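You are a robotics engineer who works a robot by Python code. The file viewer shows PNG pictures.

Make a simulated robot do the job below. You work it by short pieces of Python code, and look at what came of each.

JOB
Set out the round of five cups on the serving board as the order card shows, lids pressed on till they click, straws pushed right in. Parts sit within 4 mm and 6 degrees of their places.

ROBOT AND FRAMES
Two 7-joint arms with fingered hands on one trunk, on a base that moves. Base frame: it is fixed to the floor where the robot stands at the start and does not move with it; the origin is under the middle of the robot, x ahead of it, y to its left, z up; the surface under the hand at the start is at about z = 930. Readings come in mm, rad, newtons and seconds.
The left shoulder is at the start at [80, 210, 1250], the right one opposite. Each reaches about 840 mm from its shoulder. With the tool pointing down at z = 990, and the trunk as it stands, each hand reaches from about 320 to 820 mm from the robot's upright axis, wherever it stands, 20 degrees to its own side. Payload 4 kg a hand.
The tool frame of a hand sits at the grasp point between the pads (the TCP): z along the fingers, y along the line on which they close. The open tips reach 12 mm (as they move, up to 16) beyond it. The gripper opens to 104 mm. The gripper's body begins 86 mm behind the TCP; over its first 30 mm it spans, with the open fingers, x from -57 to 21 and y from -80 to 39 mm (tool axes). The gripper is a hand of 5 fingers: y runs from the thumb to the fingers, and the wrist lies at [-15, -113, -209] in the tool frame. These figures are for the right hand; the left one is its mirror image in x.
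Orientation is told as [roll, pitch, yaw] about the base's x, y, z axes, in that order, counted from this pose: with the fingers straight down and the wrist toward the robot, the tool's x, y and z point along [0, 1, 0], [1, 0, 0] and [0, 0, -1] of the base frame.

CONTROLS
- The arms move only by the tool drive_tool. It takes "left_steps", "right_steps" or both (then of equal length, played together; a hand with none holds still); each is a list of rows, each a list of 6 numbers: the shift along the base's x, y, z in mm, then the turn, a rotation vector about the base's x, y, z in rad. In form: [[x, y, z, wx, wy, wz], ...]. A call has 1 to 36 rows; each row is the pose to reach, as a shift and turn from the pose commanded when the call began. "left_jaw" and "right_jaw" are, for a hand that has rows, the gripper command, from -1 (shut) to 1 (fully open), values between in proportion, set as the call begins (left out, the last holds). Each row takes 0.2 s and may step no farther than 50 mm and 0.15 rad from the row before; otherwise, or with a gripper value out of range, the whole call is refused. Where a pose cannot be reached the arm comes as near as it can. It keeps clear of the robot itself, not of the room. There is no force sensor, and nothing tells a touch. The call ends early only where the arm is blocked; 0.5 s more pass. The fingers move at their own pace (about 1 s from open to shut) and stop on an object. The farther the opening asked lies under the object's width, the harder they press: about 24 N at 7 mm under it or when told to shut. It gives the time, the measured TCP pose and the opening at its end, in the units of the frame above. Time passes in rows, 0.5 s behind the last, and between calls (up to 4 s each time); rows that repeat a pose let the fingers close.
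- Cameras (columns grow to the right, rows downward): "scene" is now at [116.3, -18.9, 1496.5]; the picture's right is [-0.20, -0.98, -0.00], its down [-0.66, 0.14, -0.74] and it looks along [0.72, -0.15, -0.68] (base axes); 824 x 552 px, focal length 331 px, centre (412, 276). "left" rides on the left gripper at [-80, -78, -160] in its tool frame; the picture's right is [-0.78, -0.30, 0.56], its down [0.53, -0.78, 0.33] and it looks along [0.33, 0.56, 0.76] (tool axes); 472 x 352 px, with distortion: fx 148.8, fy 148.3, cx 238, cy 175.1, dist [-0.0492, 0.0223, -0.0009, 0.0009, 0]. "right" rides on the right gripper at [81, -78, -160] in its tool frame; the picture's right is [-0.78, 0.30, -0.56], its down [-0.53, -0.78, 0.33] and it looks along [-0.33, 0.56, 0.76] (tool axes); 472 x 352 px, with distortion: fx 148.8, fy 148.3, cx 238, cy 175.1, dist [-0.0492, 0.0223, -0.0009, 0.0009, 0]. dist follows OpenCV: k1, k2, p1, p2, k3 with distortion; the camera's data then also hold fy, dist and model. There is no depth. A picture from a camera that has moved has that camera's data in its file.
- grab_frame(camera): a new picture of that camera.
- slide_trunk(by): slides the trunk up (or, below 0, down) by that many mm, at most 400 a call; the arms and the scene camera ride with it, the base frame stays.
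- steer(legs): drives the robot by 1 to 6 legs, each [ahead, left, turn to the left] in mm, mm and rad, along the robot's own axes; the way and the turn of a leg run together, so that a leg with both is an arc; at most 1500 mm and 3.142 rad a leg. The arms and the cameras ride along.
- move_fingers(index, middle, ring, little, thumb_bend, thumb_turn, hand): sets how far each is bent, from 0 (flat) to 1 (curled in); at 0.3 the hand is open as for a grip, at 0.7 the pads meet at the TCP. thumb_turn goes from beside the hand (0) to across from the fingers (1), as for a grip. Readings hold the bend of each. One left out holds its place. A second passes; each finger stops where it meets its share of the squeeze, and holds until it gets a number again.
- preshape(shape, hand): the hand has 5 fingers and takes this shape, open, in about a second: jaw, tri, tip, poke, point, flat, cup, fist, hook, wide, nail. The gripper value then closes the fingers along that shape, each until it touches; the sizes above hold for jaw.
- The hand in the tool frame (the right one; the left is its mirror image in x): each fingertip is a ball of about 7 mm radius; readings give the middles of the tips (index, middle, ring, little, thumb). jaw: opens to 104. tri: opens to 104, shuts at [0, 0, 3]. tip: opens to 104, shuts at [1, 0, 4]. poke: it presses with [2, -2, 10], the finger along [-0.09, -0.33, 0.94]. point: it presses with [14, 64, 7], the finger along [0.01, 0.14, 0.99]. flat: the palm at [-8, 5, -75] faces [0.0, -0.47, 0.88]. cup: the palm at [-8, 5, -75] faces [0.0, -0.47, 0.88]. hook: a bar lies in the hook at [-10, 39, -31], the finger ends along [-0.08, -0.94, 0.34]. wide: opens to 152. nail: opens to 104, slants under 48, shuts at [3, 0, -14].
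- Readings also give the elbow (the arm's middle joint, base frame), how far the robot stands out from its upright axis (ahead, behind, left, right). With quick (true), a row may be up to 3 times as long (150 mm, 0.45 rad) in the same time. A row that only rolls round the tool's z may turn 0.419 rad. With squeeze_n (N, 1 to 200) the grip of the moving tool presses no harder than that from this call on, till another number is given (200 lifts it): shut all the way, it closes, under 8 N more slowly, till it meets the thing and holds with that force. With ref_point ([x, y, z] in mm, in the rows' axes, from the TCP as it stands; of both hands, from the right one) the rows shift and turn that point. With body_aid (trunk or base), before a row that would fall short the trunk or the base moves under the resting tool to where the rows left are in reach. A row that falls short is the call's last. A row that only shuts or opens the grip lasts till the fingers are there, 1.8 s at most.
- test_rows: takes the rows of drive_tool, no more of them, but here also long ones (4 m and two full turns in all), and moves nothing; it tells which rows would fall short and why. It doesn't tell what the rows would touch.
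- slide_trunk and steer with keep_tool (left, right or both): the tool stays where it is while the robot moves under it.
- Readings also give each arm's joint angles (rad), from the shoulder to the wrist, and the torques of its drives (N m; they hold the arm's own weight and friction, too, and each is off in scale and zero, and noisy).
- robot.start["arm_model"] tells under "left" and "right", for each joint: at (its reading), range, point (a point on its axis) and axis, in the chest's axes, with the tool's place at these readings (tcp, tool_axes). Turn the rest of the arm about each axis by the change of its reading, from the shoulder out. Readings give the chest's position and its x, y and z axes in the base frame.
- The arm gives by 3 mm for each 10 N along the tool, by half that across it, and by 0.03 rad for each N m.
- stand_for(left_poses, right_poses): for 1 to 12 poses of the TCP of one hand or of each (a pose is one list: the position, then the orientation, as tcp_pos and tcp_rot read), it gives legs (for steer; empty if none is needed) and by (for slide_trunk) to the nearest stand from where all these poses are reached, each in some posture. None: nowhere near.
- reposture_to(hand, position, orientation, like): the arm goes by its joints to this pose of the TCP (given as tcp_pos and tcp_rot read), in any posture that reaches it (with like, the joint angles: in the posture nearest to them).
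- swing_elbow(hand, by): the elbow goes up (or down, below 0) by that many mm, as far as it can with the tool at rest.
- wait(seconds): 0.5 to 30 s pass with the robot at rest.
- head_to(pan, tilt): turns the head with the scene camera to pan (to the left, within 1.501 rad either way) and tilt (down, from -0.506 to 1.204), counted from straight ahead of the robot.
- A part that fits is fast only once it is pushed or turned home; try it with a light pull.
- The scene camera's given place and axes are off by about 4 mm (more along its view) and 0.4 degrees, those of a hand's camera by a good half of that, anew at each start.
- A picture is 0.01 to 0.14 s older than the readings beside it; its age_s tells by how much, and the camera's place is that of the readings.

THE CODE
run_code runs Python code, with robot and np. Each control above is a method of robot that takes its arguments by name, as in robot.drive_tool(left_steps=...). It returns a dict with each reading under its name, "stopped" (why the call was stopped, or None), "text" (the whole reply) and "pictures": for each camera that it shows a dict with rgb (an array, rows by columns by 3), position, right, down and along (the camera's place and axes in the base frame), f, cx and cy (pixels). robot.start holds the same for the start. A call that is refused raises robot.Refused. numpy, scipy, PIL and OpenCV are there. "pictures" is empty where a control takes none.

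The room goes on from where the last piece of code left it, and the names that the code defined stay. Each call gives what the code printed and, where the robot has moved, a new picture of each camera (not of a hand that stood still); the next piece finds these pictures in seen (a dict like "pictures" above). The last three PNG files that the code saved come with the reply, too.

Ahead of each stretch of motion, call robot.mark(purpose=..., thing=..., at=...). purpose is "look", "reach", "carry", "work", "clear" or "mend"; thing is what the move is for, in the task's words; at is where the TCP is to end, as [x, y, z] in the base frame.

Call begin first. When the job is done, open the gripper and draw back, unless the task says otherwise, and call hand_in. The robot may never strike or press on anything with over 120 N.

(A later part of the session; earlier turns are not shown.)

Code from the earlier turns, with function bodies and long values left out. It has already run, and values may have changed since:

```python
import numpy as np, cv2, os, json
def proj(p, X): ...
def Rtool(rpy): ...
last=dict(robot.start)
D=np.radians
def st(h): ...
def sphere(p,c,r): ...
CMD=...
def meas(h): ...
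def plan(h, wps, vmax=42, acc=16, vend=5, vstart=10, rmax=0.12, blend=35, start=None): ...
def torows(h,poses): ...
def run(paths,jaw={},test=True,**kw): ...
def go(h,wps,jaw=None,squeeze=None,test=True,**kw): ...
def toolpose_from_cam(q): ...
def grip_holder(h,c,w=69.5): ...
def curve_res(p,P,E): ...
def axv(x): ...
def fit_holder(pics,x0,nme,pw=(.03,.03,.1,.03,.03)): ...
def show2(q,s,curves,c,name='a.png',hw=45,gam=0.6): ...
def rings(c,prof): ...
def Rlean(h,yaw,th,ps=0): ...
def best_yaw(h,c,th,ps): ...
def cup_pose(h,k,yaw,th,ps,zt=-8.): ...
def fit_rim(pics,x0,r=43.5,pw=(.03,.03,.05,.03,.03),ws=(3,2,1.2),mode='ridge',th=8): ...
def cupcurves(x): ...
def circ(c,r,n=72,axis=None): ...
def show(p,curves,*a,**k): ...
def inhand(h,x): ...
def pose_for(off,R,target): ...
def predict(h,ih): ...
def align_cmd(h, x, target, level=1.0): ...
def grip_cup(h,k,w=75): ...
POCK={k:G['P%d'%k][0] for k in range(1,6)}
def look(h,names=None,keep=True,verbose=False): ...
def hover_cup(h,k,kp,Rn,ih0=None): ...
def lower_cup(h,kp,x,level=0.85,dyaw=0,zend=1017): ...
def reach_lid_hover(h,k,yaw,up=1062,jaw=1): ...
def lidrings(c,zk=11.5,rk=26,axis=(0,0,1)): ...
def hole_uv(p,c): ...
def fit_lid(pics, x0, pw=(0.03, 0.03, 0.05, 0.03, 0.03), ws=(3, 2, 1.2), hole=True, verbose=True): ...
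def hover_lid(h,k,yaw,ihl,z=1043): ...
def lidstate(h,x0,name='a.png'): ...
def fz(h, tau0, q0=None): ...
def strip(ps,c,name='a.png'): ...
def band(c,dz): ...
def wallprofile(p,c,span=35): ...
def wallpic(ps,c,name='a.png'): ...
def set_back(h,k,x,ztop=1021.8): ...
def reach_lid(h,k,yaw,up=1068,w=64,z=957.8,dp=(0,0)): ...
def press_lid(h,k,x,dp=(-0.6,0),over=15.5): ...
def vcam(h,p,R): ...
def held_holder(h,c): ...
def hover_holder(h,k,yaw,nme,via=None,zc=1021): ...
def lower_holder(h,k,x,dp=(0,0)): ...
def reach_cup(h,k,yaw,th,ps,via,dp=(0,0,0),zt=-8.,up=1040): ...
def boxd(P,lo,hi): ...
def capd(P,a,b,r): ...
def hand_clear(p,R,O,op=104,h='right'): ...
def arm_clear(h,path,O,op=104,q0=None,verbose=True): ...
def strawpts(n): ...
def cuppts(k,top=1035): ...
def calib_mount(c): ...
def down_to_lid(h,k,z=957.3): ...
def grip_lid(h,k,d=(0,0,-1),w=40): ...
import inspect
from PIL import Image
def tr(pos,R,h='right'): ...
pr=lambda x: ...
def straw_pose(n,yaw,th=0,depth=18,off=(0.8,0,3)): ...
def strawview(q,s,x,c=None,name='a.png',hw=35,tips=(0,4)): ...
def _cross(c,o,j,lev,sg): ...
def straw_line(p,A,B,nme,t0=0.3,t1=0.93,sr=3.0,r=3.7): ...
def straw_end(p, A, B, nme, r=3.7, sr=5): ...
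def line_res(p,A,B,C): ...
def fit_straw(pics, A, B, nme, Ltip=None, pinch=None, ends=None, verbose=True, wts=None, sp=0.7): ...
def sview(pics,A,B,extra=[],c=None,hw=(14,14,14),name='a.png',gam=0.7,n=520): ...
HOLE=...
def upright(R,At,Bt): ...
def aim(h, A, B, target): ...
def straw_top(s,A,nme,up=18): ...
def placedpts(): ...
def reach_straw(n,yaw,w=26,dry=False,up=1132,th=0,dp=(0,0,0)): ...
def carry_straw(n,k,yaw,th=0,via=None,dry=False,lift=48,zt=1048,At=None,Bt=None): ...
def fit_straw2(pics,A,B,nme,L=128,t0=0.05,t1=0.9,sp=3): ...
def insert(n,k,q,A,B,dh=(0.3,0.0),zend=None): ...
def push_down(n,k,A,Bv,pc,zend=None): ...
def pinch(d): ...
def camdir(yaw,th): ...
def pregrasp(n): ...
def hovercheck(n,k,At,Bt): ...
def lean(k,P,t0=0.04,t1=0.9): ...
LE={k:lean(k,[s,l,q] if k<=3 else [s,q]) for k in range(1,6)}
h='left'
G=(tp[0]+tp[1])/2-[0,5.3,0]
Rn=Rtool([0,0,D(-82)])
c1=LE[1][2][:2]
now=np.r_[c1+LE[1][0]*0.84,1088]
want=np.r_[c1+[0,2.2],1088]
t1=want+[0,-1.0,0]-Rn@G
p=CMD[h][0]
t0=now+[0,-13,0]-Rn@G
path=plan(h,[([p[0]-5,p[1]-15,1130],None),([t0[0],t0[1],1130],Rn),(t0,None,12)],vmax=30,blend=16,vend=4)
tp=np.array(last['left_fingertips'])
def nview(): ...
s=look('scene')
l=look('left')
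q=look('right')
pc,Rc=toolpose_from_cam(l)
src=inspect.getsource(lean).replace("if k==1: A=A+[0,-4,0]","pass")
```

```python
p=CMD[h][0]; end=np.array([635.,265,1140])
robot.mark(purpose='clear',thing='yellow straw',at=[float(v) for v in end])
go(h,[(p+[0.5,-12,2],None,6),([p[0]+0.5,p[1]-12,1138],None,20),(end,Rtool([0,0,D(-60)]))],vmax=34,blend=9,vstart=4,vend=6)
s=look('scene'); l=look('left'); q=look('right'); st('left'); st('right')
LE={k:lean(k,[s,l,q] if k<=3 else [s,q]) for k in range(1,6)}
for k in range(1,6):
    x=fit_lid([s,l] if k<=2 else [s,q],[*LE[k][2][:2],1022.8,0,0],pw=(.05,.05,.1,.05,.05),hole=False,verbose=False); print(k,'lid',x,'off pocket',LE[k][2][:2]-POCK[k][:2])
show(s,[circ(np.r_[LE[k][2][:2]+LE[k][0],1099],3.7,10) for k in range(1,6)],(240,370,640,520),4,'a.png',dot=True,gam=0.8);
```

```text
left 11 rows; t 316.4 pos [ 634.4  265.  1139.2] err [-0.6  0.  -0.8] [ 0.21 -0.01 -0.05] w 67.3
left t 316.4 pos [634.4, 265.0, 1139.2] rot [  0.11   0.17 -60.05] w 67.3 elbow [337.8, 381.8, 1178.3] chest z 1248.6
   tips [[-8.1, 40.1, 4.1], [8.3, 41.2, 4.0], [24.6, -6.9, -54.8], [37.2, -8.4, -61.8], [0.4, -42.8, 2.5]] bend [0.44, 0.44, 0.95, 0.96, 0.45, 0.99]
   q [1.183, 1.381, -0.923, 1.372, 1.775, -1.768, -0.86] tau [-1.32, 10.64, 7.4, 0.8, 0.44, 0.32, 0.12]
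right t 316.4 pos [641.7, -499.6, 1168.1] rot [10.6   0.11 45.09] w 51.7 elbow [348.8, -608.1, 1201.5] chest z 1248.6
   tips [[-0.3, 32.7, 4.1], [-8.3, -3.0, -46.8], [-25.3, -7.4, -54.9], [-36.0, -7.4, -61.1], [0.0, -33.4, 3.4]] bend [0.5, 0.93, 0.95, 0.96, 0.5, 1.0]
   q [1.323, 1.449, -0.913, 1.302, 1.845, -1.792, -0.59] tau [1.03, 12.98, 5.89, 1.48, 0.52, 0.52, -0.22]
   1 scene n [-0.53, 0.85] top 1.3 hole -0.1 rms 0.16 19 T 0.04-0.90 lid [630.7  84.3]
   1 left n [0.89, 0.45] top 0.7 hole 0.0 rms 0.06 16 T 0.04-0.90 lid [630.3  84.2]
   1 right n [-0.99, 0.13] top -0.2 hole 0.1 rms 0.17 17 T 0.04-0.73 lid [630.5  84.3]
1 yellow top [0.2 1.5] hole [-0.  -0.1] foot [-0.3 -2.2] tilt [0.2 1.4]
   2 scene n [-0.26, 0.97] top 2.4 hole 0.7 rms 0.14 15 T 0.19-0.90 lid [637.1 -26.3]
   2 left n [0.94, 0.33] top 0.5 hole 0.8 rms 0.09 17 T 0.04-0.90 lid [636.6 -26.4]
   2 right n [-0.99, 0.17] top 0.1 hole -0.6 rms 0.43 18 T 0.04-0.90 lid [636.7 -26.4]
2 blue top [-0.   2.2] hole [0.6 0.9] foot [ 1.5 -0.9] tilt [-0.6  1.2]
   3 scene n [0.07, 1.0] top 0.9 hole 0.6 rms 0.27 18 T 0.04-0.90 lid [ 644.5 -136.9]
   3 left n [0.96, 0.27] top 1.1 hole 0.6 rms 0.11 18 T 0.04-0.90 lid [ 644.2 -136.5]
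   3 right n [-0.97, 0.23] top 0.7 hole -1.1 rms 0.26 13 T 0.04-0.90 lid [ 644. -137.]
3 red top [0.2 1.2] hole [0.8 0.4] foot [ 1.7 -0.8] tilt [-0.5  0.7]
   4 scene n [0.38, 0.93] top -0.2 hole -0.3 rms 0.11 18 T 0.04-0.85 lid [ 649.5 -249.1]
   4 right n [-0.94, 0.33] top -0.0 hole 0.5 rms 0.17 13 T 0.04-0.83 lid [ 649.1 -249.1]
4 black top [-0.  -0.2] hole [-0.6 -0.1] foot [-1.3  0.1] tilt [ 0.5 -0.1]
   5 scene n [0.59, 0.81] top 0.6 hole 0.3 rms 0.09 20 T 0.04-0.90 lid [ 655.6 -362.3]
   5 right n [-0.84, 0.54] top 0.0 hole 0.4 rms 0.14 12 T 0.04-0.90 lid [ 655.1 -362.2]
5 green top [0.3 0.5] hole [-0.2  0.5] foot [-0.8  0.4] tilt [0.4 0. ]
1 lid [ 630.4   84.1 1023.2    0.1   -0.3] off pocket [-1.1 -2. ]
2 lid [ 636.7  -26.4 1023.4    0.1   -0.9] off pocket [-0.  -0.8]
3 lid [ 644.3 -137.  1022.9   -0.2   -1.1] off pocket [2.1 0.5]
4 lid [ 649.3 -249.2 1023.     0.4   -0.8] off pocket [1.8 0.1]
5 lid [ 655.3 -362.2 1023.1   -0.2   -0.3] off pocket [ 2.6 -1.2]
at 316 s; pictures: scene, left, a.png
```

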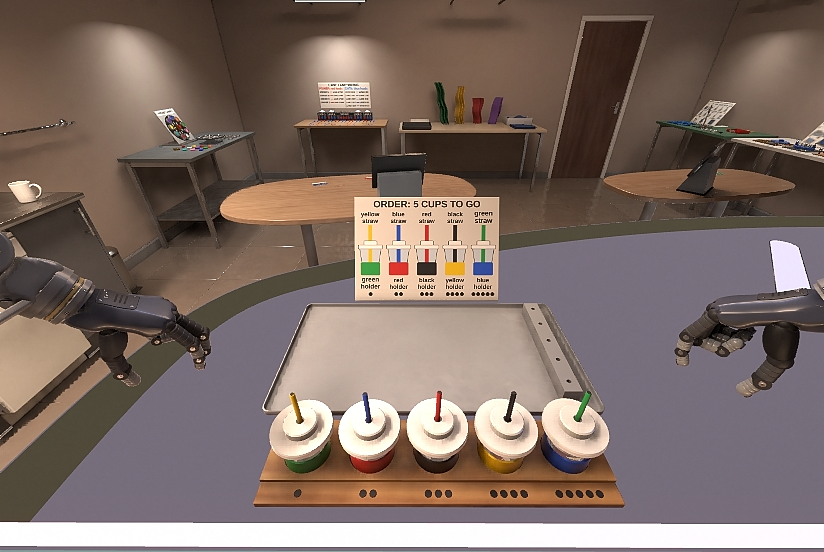

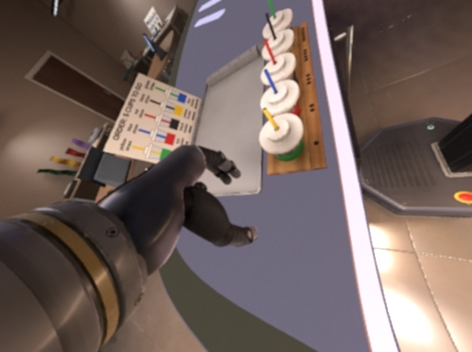

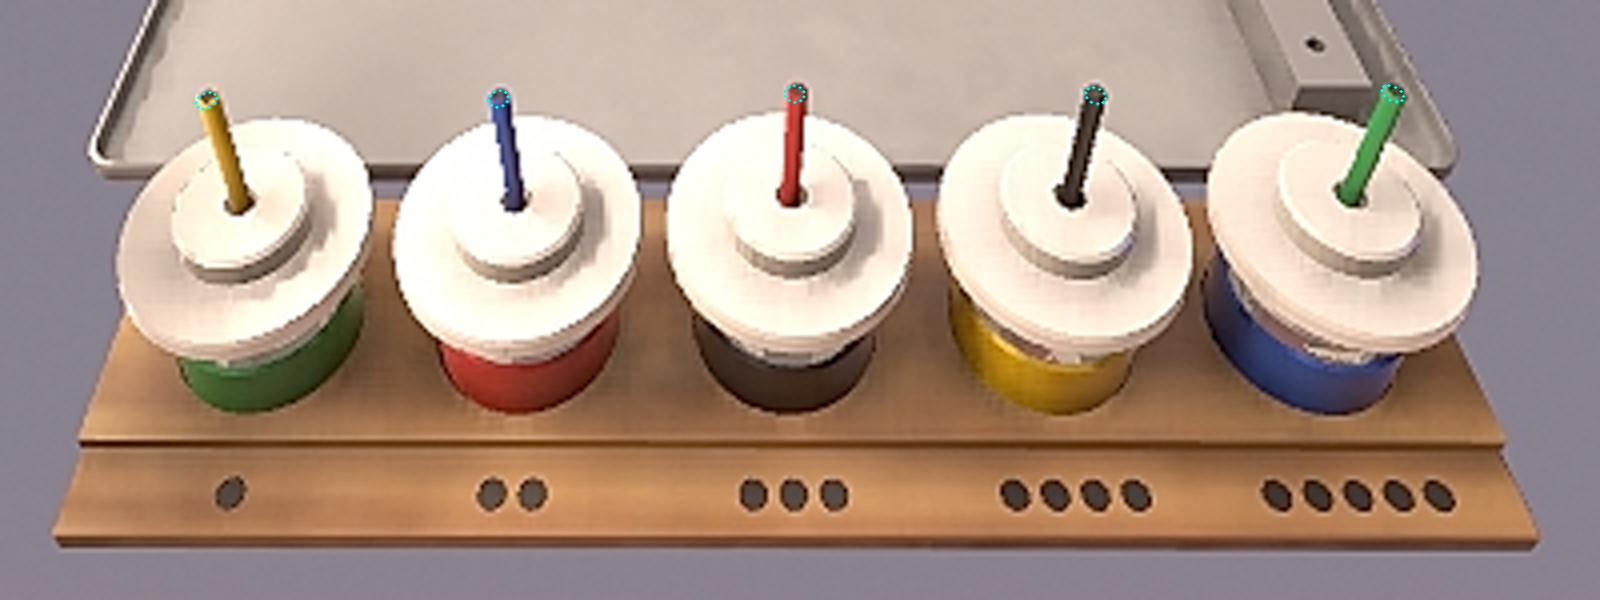

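```python
h='left'; tp=np.array(last['left_fingertips']); Rn=Rtool([0,0,D(-82)]); c1=LE[1][2][:2]
now=np.r_[c1+[0.15,1.25],1088]; u_=np.array([-0.3,-0.954,0]); TH=tp[4]
t0=now-u_*(10.5+9)-Rn@TH; p=CMD[h][0]; print(t0)
path=plan(h,[([t0[0],t0[1],1134],Rn),(t0,None,12)],vmax=32,blend=16,vend=4)
print(np.array([a for a,b in path]).round())
w1,_,_=arm_clear(h,path,np.linspace(np.r_[c1,1035],np.r_[c1+LE[1][0],1099],12),67); w2,_,_=arm_clear(h,path,np.vstack([np.linspace(HOLE[k],HOLE[k]+[0,0,66],10) for k in (2,3)]),67)
assert w1[0]>4 and w2[0]>15
robot.mark(purpose='mend',thing='yellow straw',at=[float(v) for v in t0+u_*12])
run({h:path}); st(h)
s=look('scene'); l=look('left'); q=look('right'); pc,Rc=toolpose_from_cam(l)
print('thumb by cam',pc+Rc@TH,'by reading',meas(h)[0]+meas(h)[1]@TH,'straw',now,len(l['E']))
def nview():
    cs=lambda p:[(sphere(p,pc+Rc@TH,7),(255,255,0)),(sphere(p,meas(h)[0]+meas(h)[1]@TH,7),(255,0,255))]+[np.linspace(np.r_[c1,1035],np.r_[c1,1099],8)]
    ims=[]
    for p_,w in ((s,28),(l,28),(q,22)):
        u=proj(p_,np.r_[c1+[0,6],1075])[0]; ims.append(show(p_,cs(p_),(u[0]-w,u[1]-w,u[0]+w,u[1]+w),520/(2*w),None,dot=True,gam=0.7))
    m=min(i.shape[0] for i in ims); Image.fromarray(np.hstack([i[:m] for i in ims])).save('a.png')
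nview(); lean(3,[s,l,q]); lean(2,[s,l,q]);
```

```text
[ 642.2   61.7 1090.5]
[[ 636.  249. 1140.]
 [ 637.  221. 1139.]
 [ 638.  192. 1138.]
 [ 639.  163. 1137.]
 [ 640.  133. 1136.]
 [ 641.  104. 1135.]
 [ 642.   76. 1134.]
 [ 642.   65. 1129.]
 [ 642.   62. 1121.]
 [ 642.   62. 1111.]
 [ 642.   62. 1100.]
 [ 642.   62. 1090.]]
hand clearance (np.float64(5.5), 'thumb', 11, [642.0, 62.0, 1090.0]) forearm (np.float64(163.0), 11, [427.0, 331.0, 1156.0]) end q [0.83, 1.29, -1.07, 1.58, 1.74, -1.6, -0.75]
hand clearance (np.float64(32.9), 'fingers', 9, [642.0, 62.0, 1111.0]) forearm (np.float64(233.8), 11, [427.0, 331.0, 1156.0]) end q [0.83, 1.29, -1.07, 1.58, 1.74, -1.6, -0.75]
left 12 rows; t 319.2 pos [ 641.9   59.9 1092. ] err [-0.33 -1.83  1.5 ] [-0.05 -0.06  0.18] w 67.3
left t 319.2 pos [641.9, 59.9, 1092.0] rot [  0.06  -0.06 -81.82] w 67.3 elbow [425.8, 333.5, 1154.4] chest z 1248.5
   tips [[-8.1, 40.1, 4.1], [8.3, 41.2, 4.0], [24.6, -6.9, -54.8], [37.2, -8.4, -61.8], [0.4, -42.8, 2.5]] bend [0.44, 0.44, 0.95, 0.96, 0.45, 0.99]
   q [0.836, 1.292, -1.073, 1.593, 1.744, -1.593, -0.742] tau [-0.96, 8.63, 7.76, 0.39, 0.35, 0.4, 0.05]
thumb by cam [ 636.8  102.6 1091.3] by reading [ 636.2  102.3 1089.5] straw [ 630.8   85.6 1088. ] 8
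   3 scene n [0.07, 1.0] top 1.0 hole 0.9 rms 0.35 18 T 0.04-0.90 lid [ 644.4 -137. ]
   3 left n [0.94, 0.33] top 0.2 hole 0.5 rms 0.12 18 T 0.04-0.90 lid [ 644.8 -137.6]
   3 right n [-0.97, 0.23] top -0.0 hole -1.4 rms 0.44 15 T 0.04-0.90 lid [ 644.  -137.1]
3 red top [0.1 0.9] hole [0.9 0.5] foot [2.1 0. ] tilt [-0.8  0.3]
   2 scene n [-0.26, 0.97] top 2.4 hole -0.1 rms 0.17 18 T 0.04-0.90 lid [637.1 -26.4]
   2 left n [0.87, 0.49] top 1.5 hole 0.5 rms 0.10 18 T 0.04-0.90 lid [636.5 -27. ]
   2 right n [-0.99, 0.17] top 0.2 hole -0.5 rms 0.53 18 T 0.04-0.90 lid [637.1 -26.3]
2 blue top [0.3 2.6] hole [0.5 0. ] foot [ 0.9 -3.4] tilt [-0.2  2.3]
at 319 s; pictures: scene, left, a.png
```

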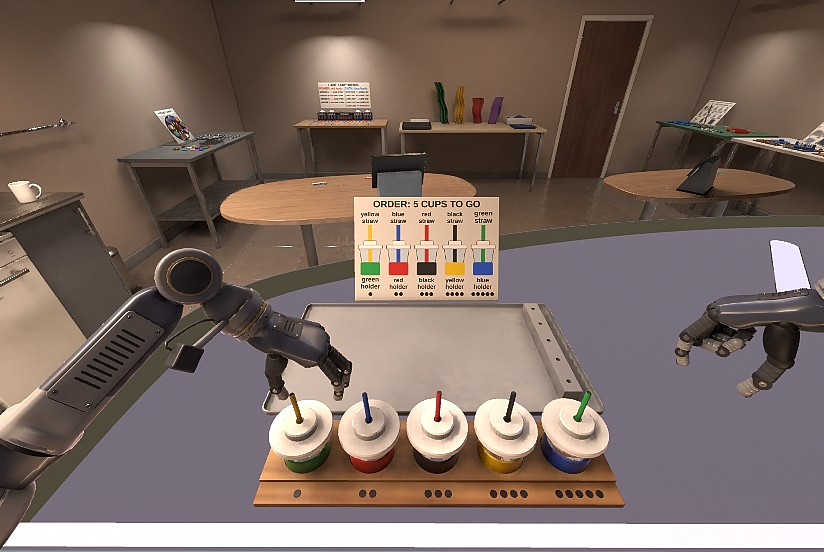

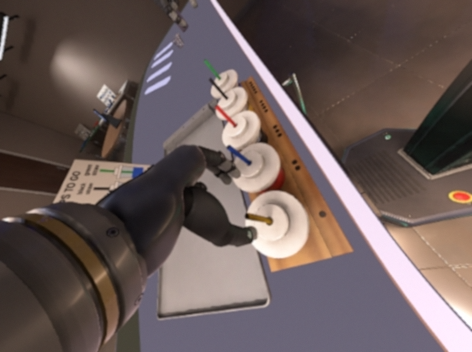

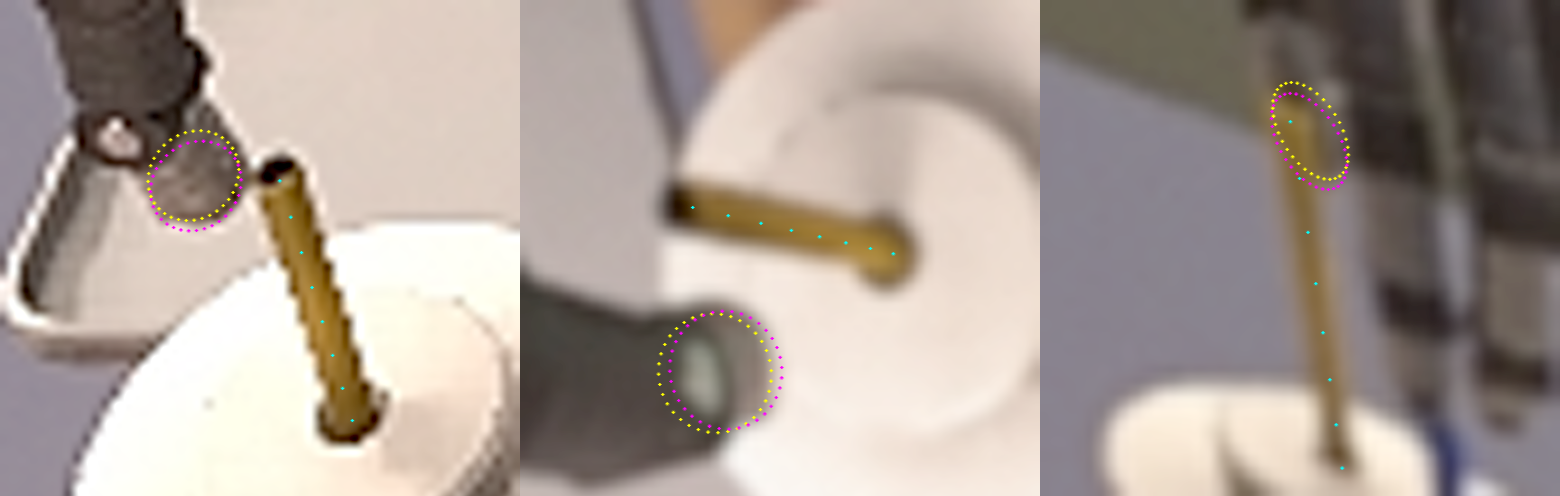

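```python
go(h,[(CMD[h][0]+u_*11.0+[0,0,-1],None)],vmax=4,vstart=4,vend=2,acc=2)
s=look('scene'); l=look('left'); q=look('right'); pc,Rc=toolpose_from_cam(l)
print('thumb by cam',pc+Rc@TH,'by reading',meas(h)[0]+meas(h)[1]@TH)
r1=lean(1,[s,l,q],t0=0.25); nview()
```

```text
left 4 rows; t 320.4 pos [ 639.9   49.9 1088.8] err [ 0.97 -1.33 -0.7 ] [-0.06  0.05  0.18] w 67.3
thumb by cam [ 634.8   92.6 1087.3] by reading [ 634.2   92.3 1086.3]
   1 scene n [-0.53, 0.85] top -3.3 hole -0.1 rms 0.14 14 T 0.25-0.90 lid [630.9  84.3]
   1 left n [0.39, 0.92] top -3.8 hole 1.0 rms 0.04 12 T 0.25-0.90 lid [630.5  83.3]
   1 right n [-0.99, 0.13] top 0.6 hole 0.4 rms 0.18 13 T 0.25-0.77 lid [630.9  84.6]
1 yellow top [-1.1 -4.1] hole [0.4 0.5] foot [2.5 6.7] tilt [-1.4 -4.1]
at 320 s; pictures: scene, left, a.png
```

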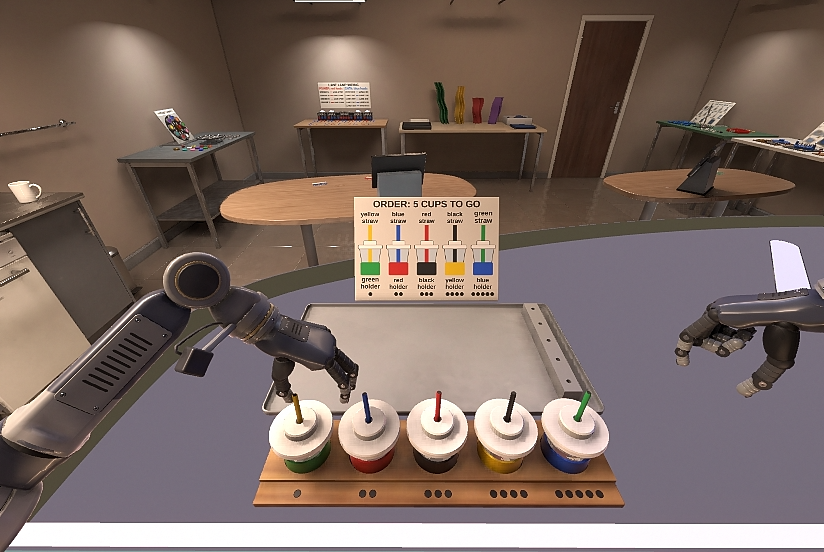

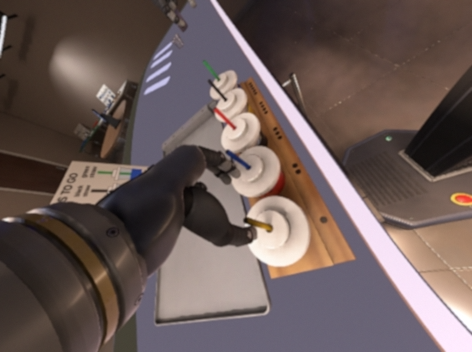

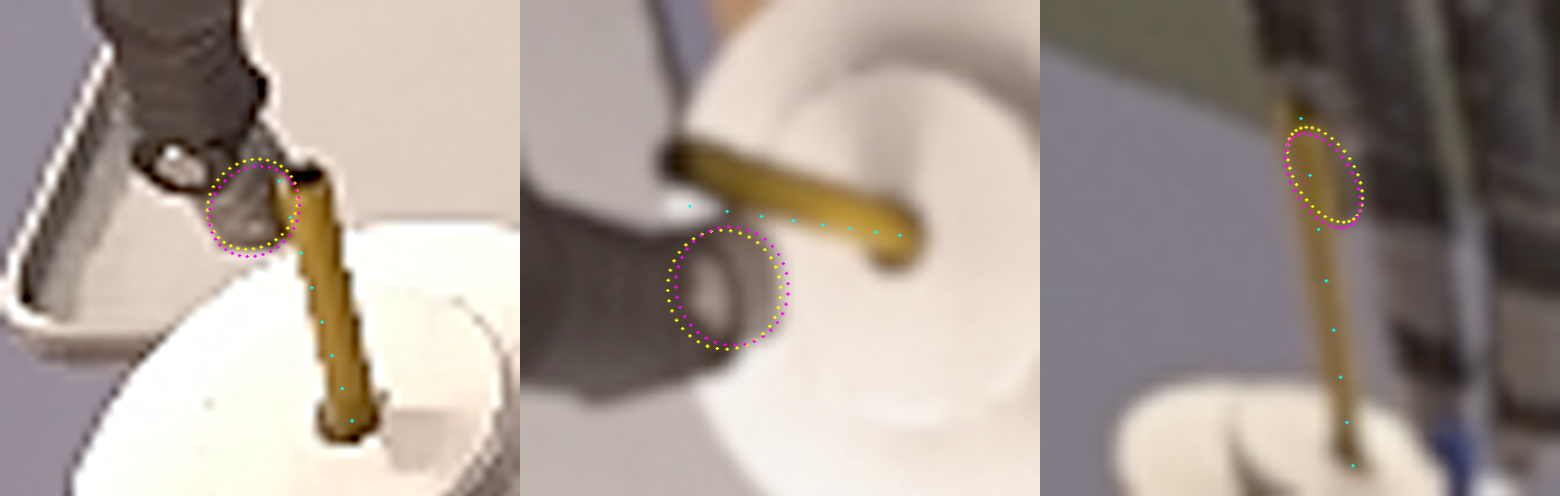

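```python
go(h,[(CMD[h][0]+[-1.5,14,0],None)],vmax=6,vstart=4,vend=4,acc=3)
s=look('scene'); l=look('left'); q=look('right'); pc,Rc=toolpose_from_cam(l)
r1=lean(1,[s,l,q],t0=0.08); nview()
```

```text
left 3 rows; t 321.2 pos [ 637.5   64.4 1091.8] err [ 0.07 -0.83  2.3 ] [-0.12  0.04  0.3 ] w 67.3
   1 scene n [-0.53, 0.85] top -3.2 hole -0.4 rms 0.17 18 T 0.08-0.90 lid [630.9  84.3]
   1 left n [0.5, 0.87] top -3.9 hole 0.8 rms 0.18 15 T 0.08-0.90 lid [630.7  83.7]
   1 right n [-0.99, 0.13] top 0.2 hole -0.0 rms 0.20 16 T 0.08-0.73 lid [630.7  84.5]
1 yellow top [-0.9 -4.2] hole [0.7 0.3] foot [2.8 6.2] tilt [-1.4 -4. ]
at 321 s; pictures: scene, left, a.png
```

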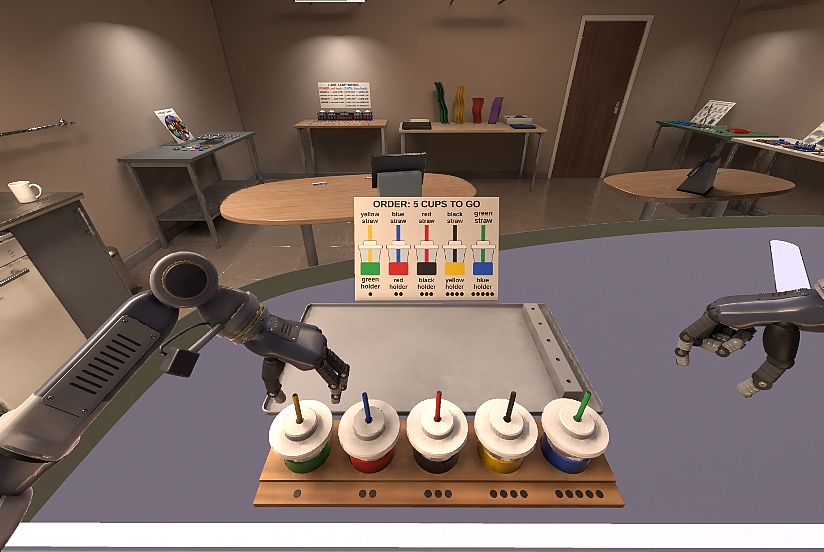

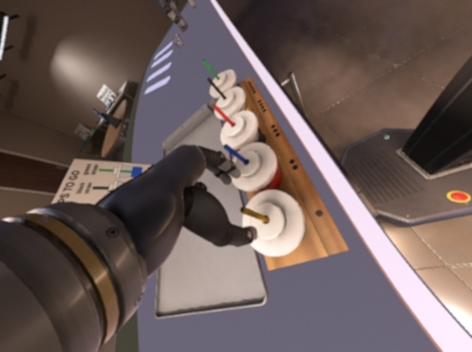

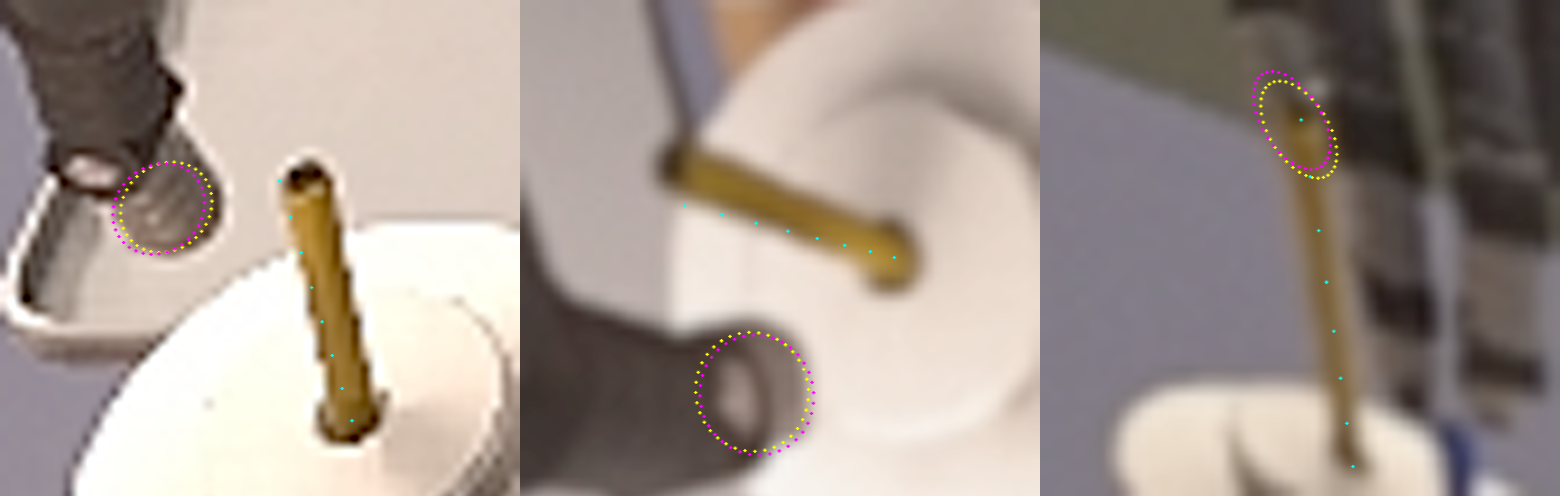

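```python
robot.mark(purpose='mend',thing='yellow straw',at=[625.3,117.,1092.])
go(h,[([625.3,104,1092],None),([625.3,111,1092],None,4),([625.3,116.6,1092],None,1.8)],vmax=16,vstart=8,vend=1.2,acc=5,blend=3)
s=look('scene'); l=look('left'); q=look('right'); pc,Rc=toolpose_from_cam(l); print('cam tcp',pc)
r1=lean(1,[s,l,q],t0=0.35); nview()
```

```text
left 9 rows; t 323.4 pos [ 626.5  117.7 1092.3] err [1.2 1.1 0.3] [-0.11 -0.07  0.18] w 67.3
cam tcp [ 627.8  116.1 1093.2]
   1 scene n [-0.53, 0.85] top -0.4 hole -0.3 rms 0.20 9 T 0.50-0.90 lid [630.6  84.4]
   1 left n [0.72, 0.69] top -0.3 hole 0.9 rms 0.03 11 T 0.35-0.90 lid [629.5  85.6]
   1 right n [-0.99, 0.13] top 0.3 hole -0.8 rms 0.15 9 T 0.40-0.76 lid [630.9  84.9]
1 yellow top [-0.3 -0.2] hole [1.  0.2] foot [2.8 0.7] tilt [-1.2 -0.4]
at 323 s; pictures: scene, left, a.png
```

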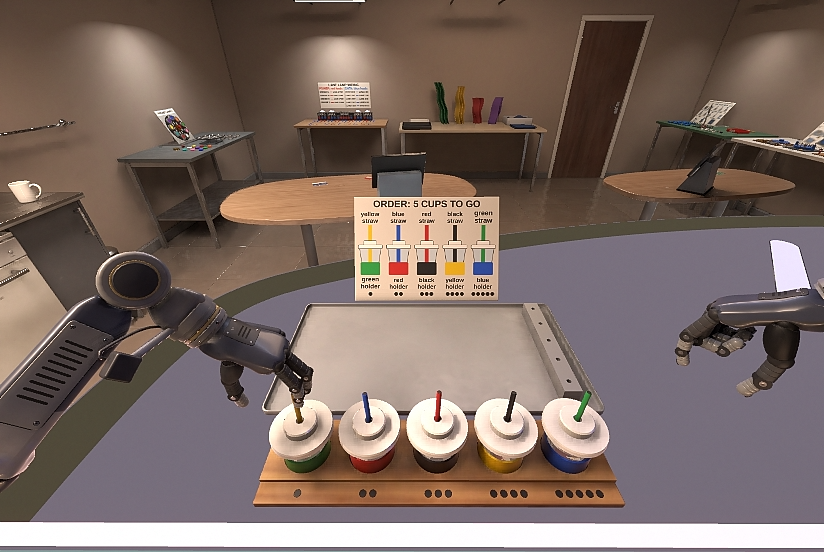

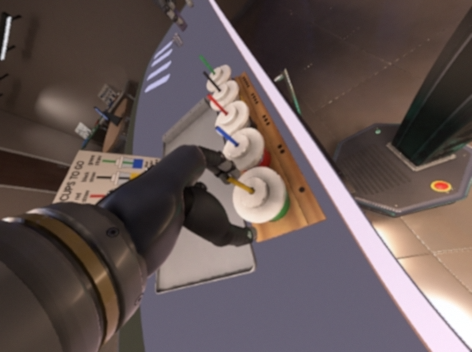

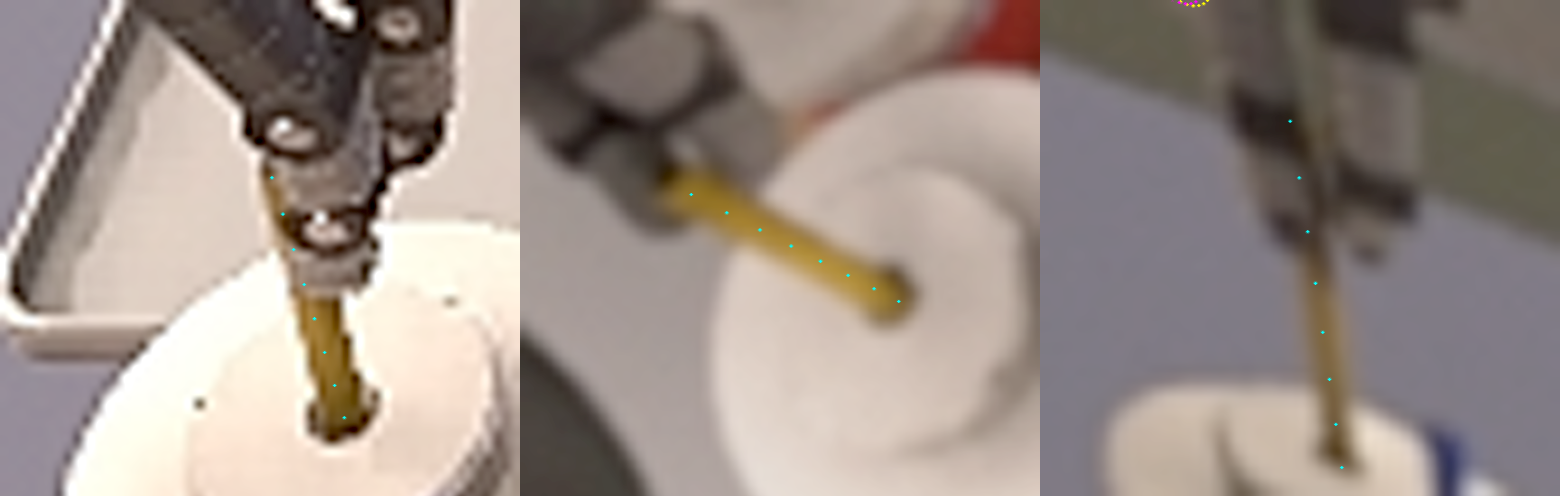

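```python
p=CMD[h][0]; end=np.array([635.,265,1140])
robot.mark(purpose='clear',thing='yellow straw',at=[float(v) for v in end])
go(h,[(p+[0.5,-12,1],None,5),([p[0]+0.5,p[1]-12,1138],None,20),(end,Rtool([0,0,D(-60)]))],vmax=34,blend=6,vstart=3,vend=6)
s=look('scene'); l=look('left'); q=look('right')
LE={k:lean(k,[s,l,q] if k<=3 else [s,q]) for k in range(1,6)}
for k in range(1,6):
    x=fit_lid([s,l] if k<=2 else [s,q],[*LE[k][2][:2],1022.8,0,0],pw=(.05,.05,.1,.05,.05),hole=False,verbose=False); d=LE[k][2][:2]-POCK[k][:2]; top,hol=LE[k][:2]
    print(k,'lid',x,'off pocket',d,'straw top/foot off pocket',d+top,d+hol+(hol-top)*86/64)
show(s,[circ(np.r_[LE[k][2][:2]+LE[k][0],1099],3.7,10) for k in range(1,6)],(240,180,640,520),3.6,'a.png',dot=True,gam=0.8);
```

```text
left 11 rows; t 326.2 pos [ 635.5  267.  1139.7] err [ 0.5  2.  -0.3] [-0.24  0.19 -0.1 ] w 67.3
   1 scene n [-0.53, 0.85] top -0.8 hole 0.6 rms 0.19 19 T 0.04-0.90 lid [630.6  84.3]
   1 left n [0.9, 0.44] top 0.4 hole 0.4 rms 0.06 16 T 0.04-0.90 lid [630.7  83.3]
   1 right n [-0.99, 0.13] top -0.8 hole -0.3 rms 0.20 17 T 0.04-0.73 lid [630.5  84.7]
1 yellow top [ 0.7 -0.5] hole [0.2 0.7] foot [-0.5  2.3] tilt [ 0.5 -1.1]
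   2 scene n [-0.26, 0.97] top 2.6 hole 0.6 rms 0.18 15 T 0.19-0.90 lid [637.1 -26.3]
   2 left n [0.95, 0.32] top 0.3 hole 0.6 rms 0.14 17 T 0.04-0.90 lid [636.6 -26.4]
   2 right n [-0.99, 0.17] top 0.7 hole -0.6 rms 0.49 16 T 0.04-0.85 lid [636.7 -26.5]
2 blue top [-0.4  2.5] hole [0.5 0.7] foot [ 1.8 -1.6] tilt [-0.8  1.5]
   3 scene n [0.07, 1.0] top 1.1 hole 0.6 rms 0.26 18 T 0.04-0.90 lid [ 644.5 -136.9]
   3 left n [0.96, 0.26] top 0.9 hole 0.6 rms 0.11 18 T 0.04-0.90 lid [ 643.9 -136.3]
   3 right n [-0.97, 0.23] top 0.7 hole -1.2 rms 0.33 11 T 0.04-0.84 lid [ 643.9 -136.9]
3 red top [0.2 1.3] hole [0.9 0.4] foot [ 1.8 -0.8] tilt [-0.6  0.8]
   4 scene n [0.38, 0.93] top -0.2 hole -0.3 rms 0.12 18 T 0.04-0.85 lid [ 649.5 -249.1]
   4 right n [-0.94, 0.33] top 0.1 hole 0.5 rms 0.20 13 T 0.04-0.83 lid [ 648.9 -249.1]
4 black top [-0.1 -0.2] hole [-0.6 -0.1] foot [-1.2  0. ] tilt [ 0.4 -0.1]
   5 scene n [0.59, 0.81] top 0.5 hole 0.3 rms 0.09 20 T 0.04-0.90 lid [ 655.7 -362.3]
   5 right n [-0.84, 0.54] top 0.3 hole 0.5 rms 0.25 12 T 0.04-0.90 lid [ 654.9 -362.1]
5 green top [0.  0.6] hole [-0.2  0.5] foot [-0.6  0.4] tilt [0.2 0.1]
1 lid [ 630.2   84.  1023.5   -0.2    0.3] off pocket [-1.2 -2.1] straw top/foot off pocket [-0.4 -2.5] [-1.7  0.2]
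2 lid [ 636.8  -26.3 1023.1   -0.3    0.5] off pocket [ 0.1 -0.8] straw top/foot off pocket [-0.3  1.7] [ 1.8 -2.4]
3 lid [ 644.3 -137.  1023.    -0.1   -1. ] off pocket [2.1 0.5] straw top/foot off pocket [2.2 1.8] [ 3.9 -0.3]
4 lid [ 649.2 -249.1 1023.1    0.3   -0.7] off pocket [1.7 0.2] straw top/foot off pocket [1.6 0. ] [0.5 0.2]
5 lid [ 655.3 -362.2 1023.2   -0.2   -0.5] off pocket [ 2.7 -1.1] straw top/foot off pocket [ 2.7 -0.5] [ 2.1 -0.7]
at 326 s; pictures: scene, left, a.png
```

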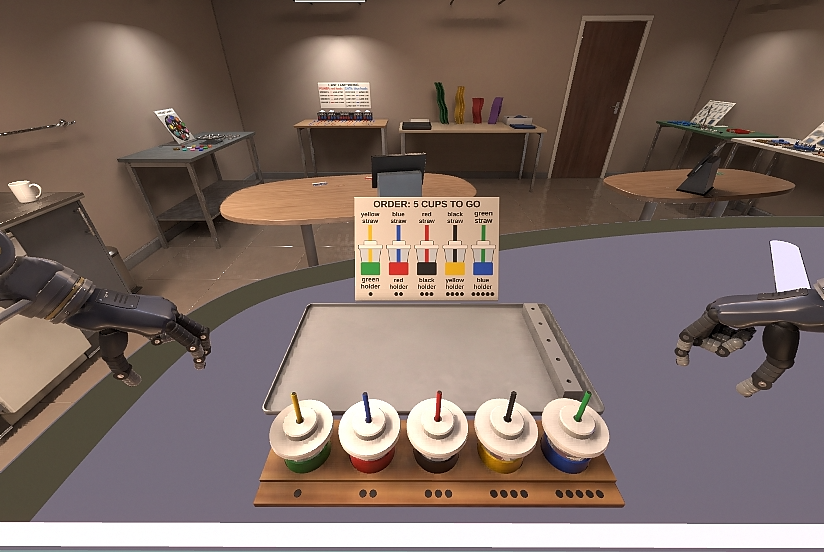

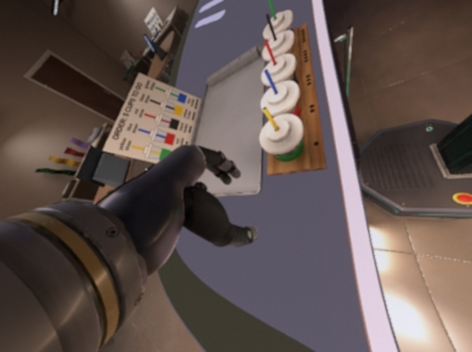

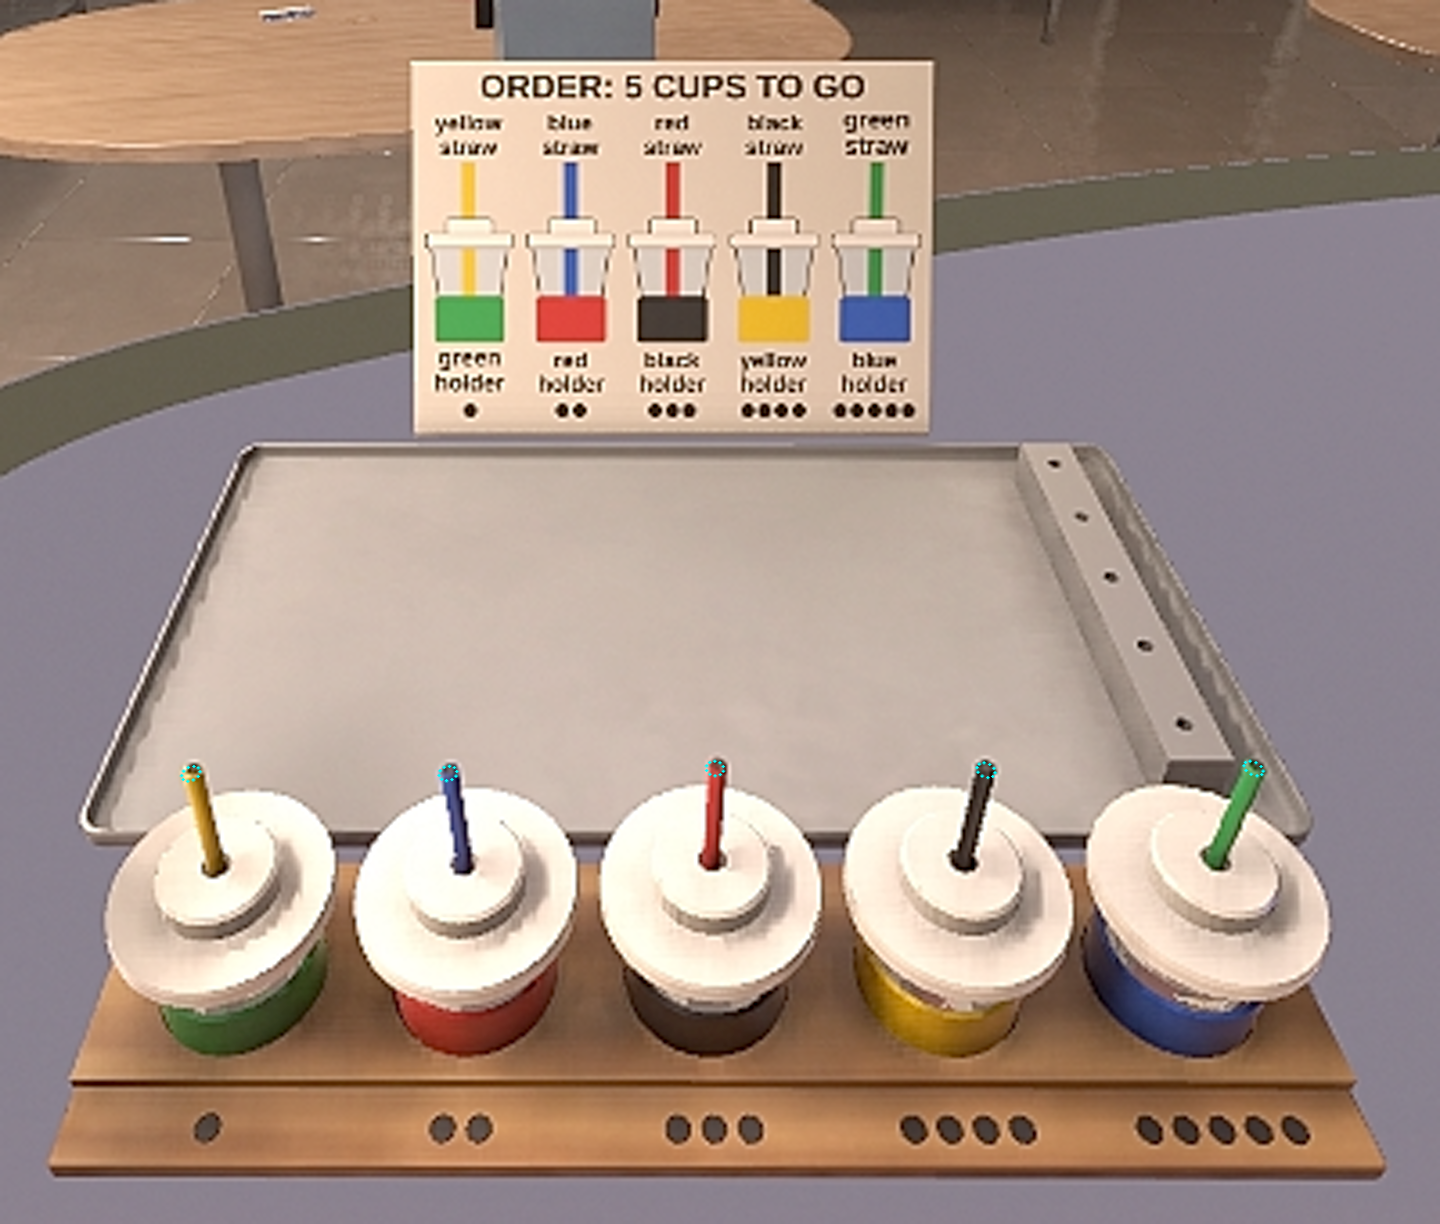

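Request:
hand_in()

```text
Handed in.
```

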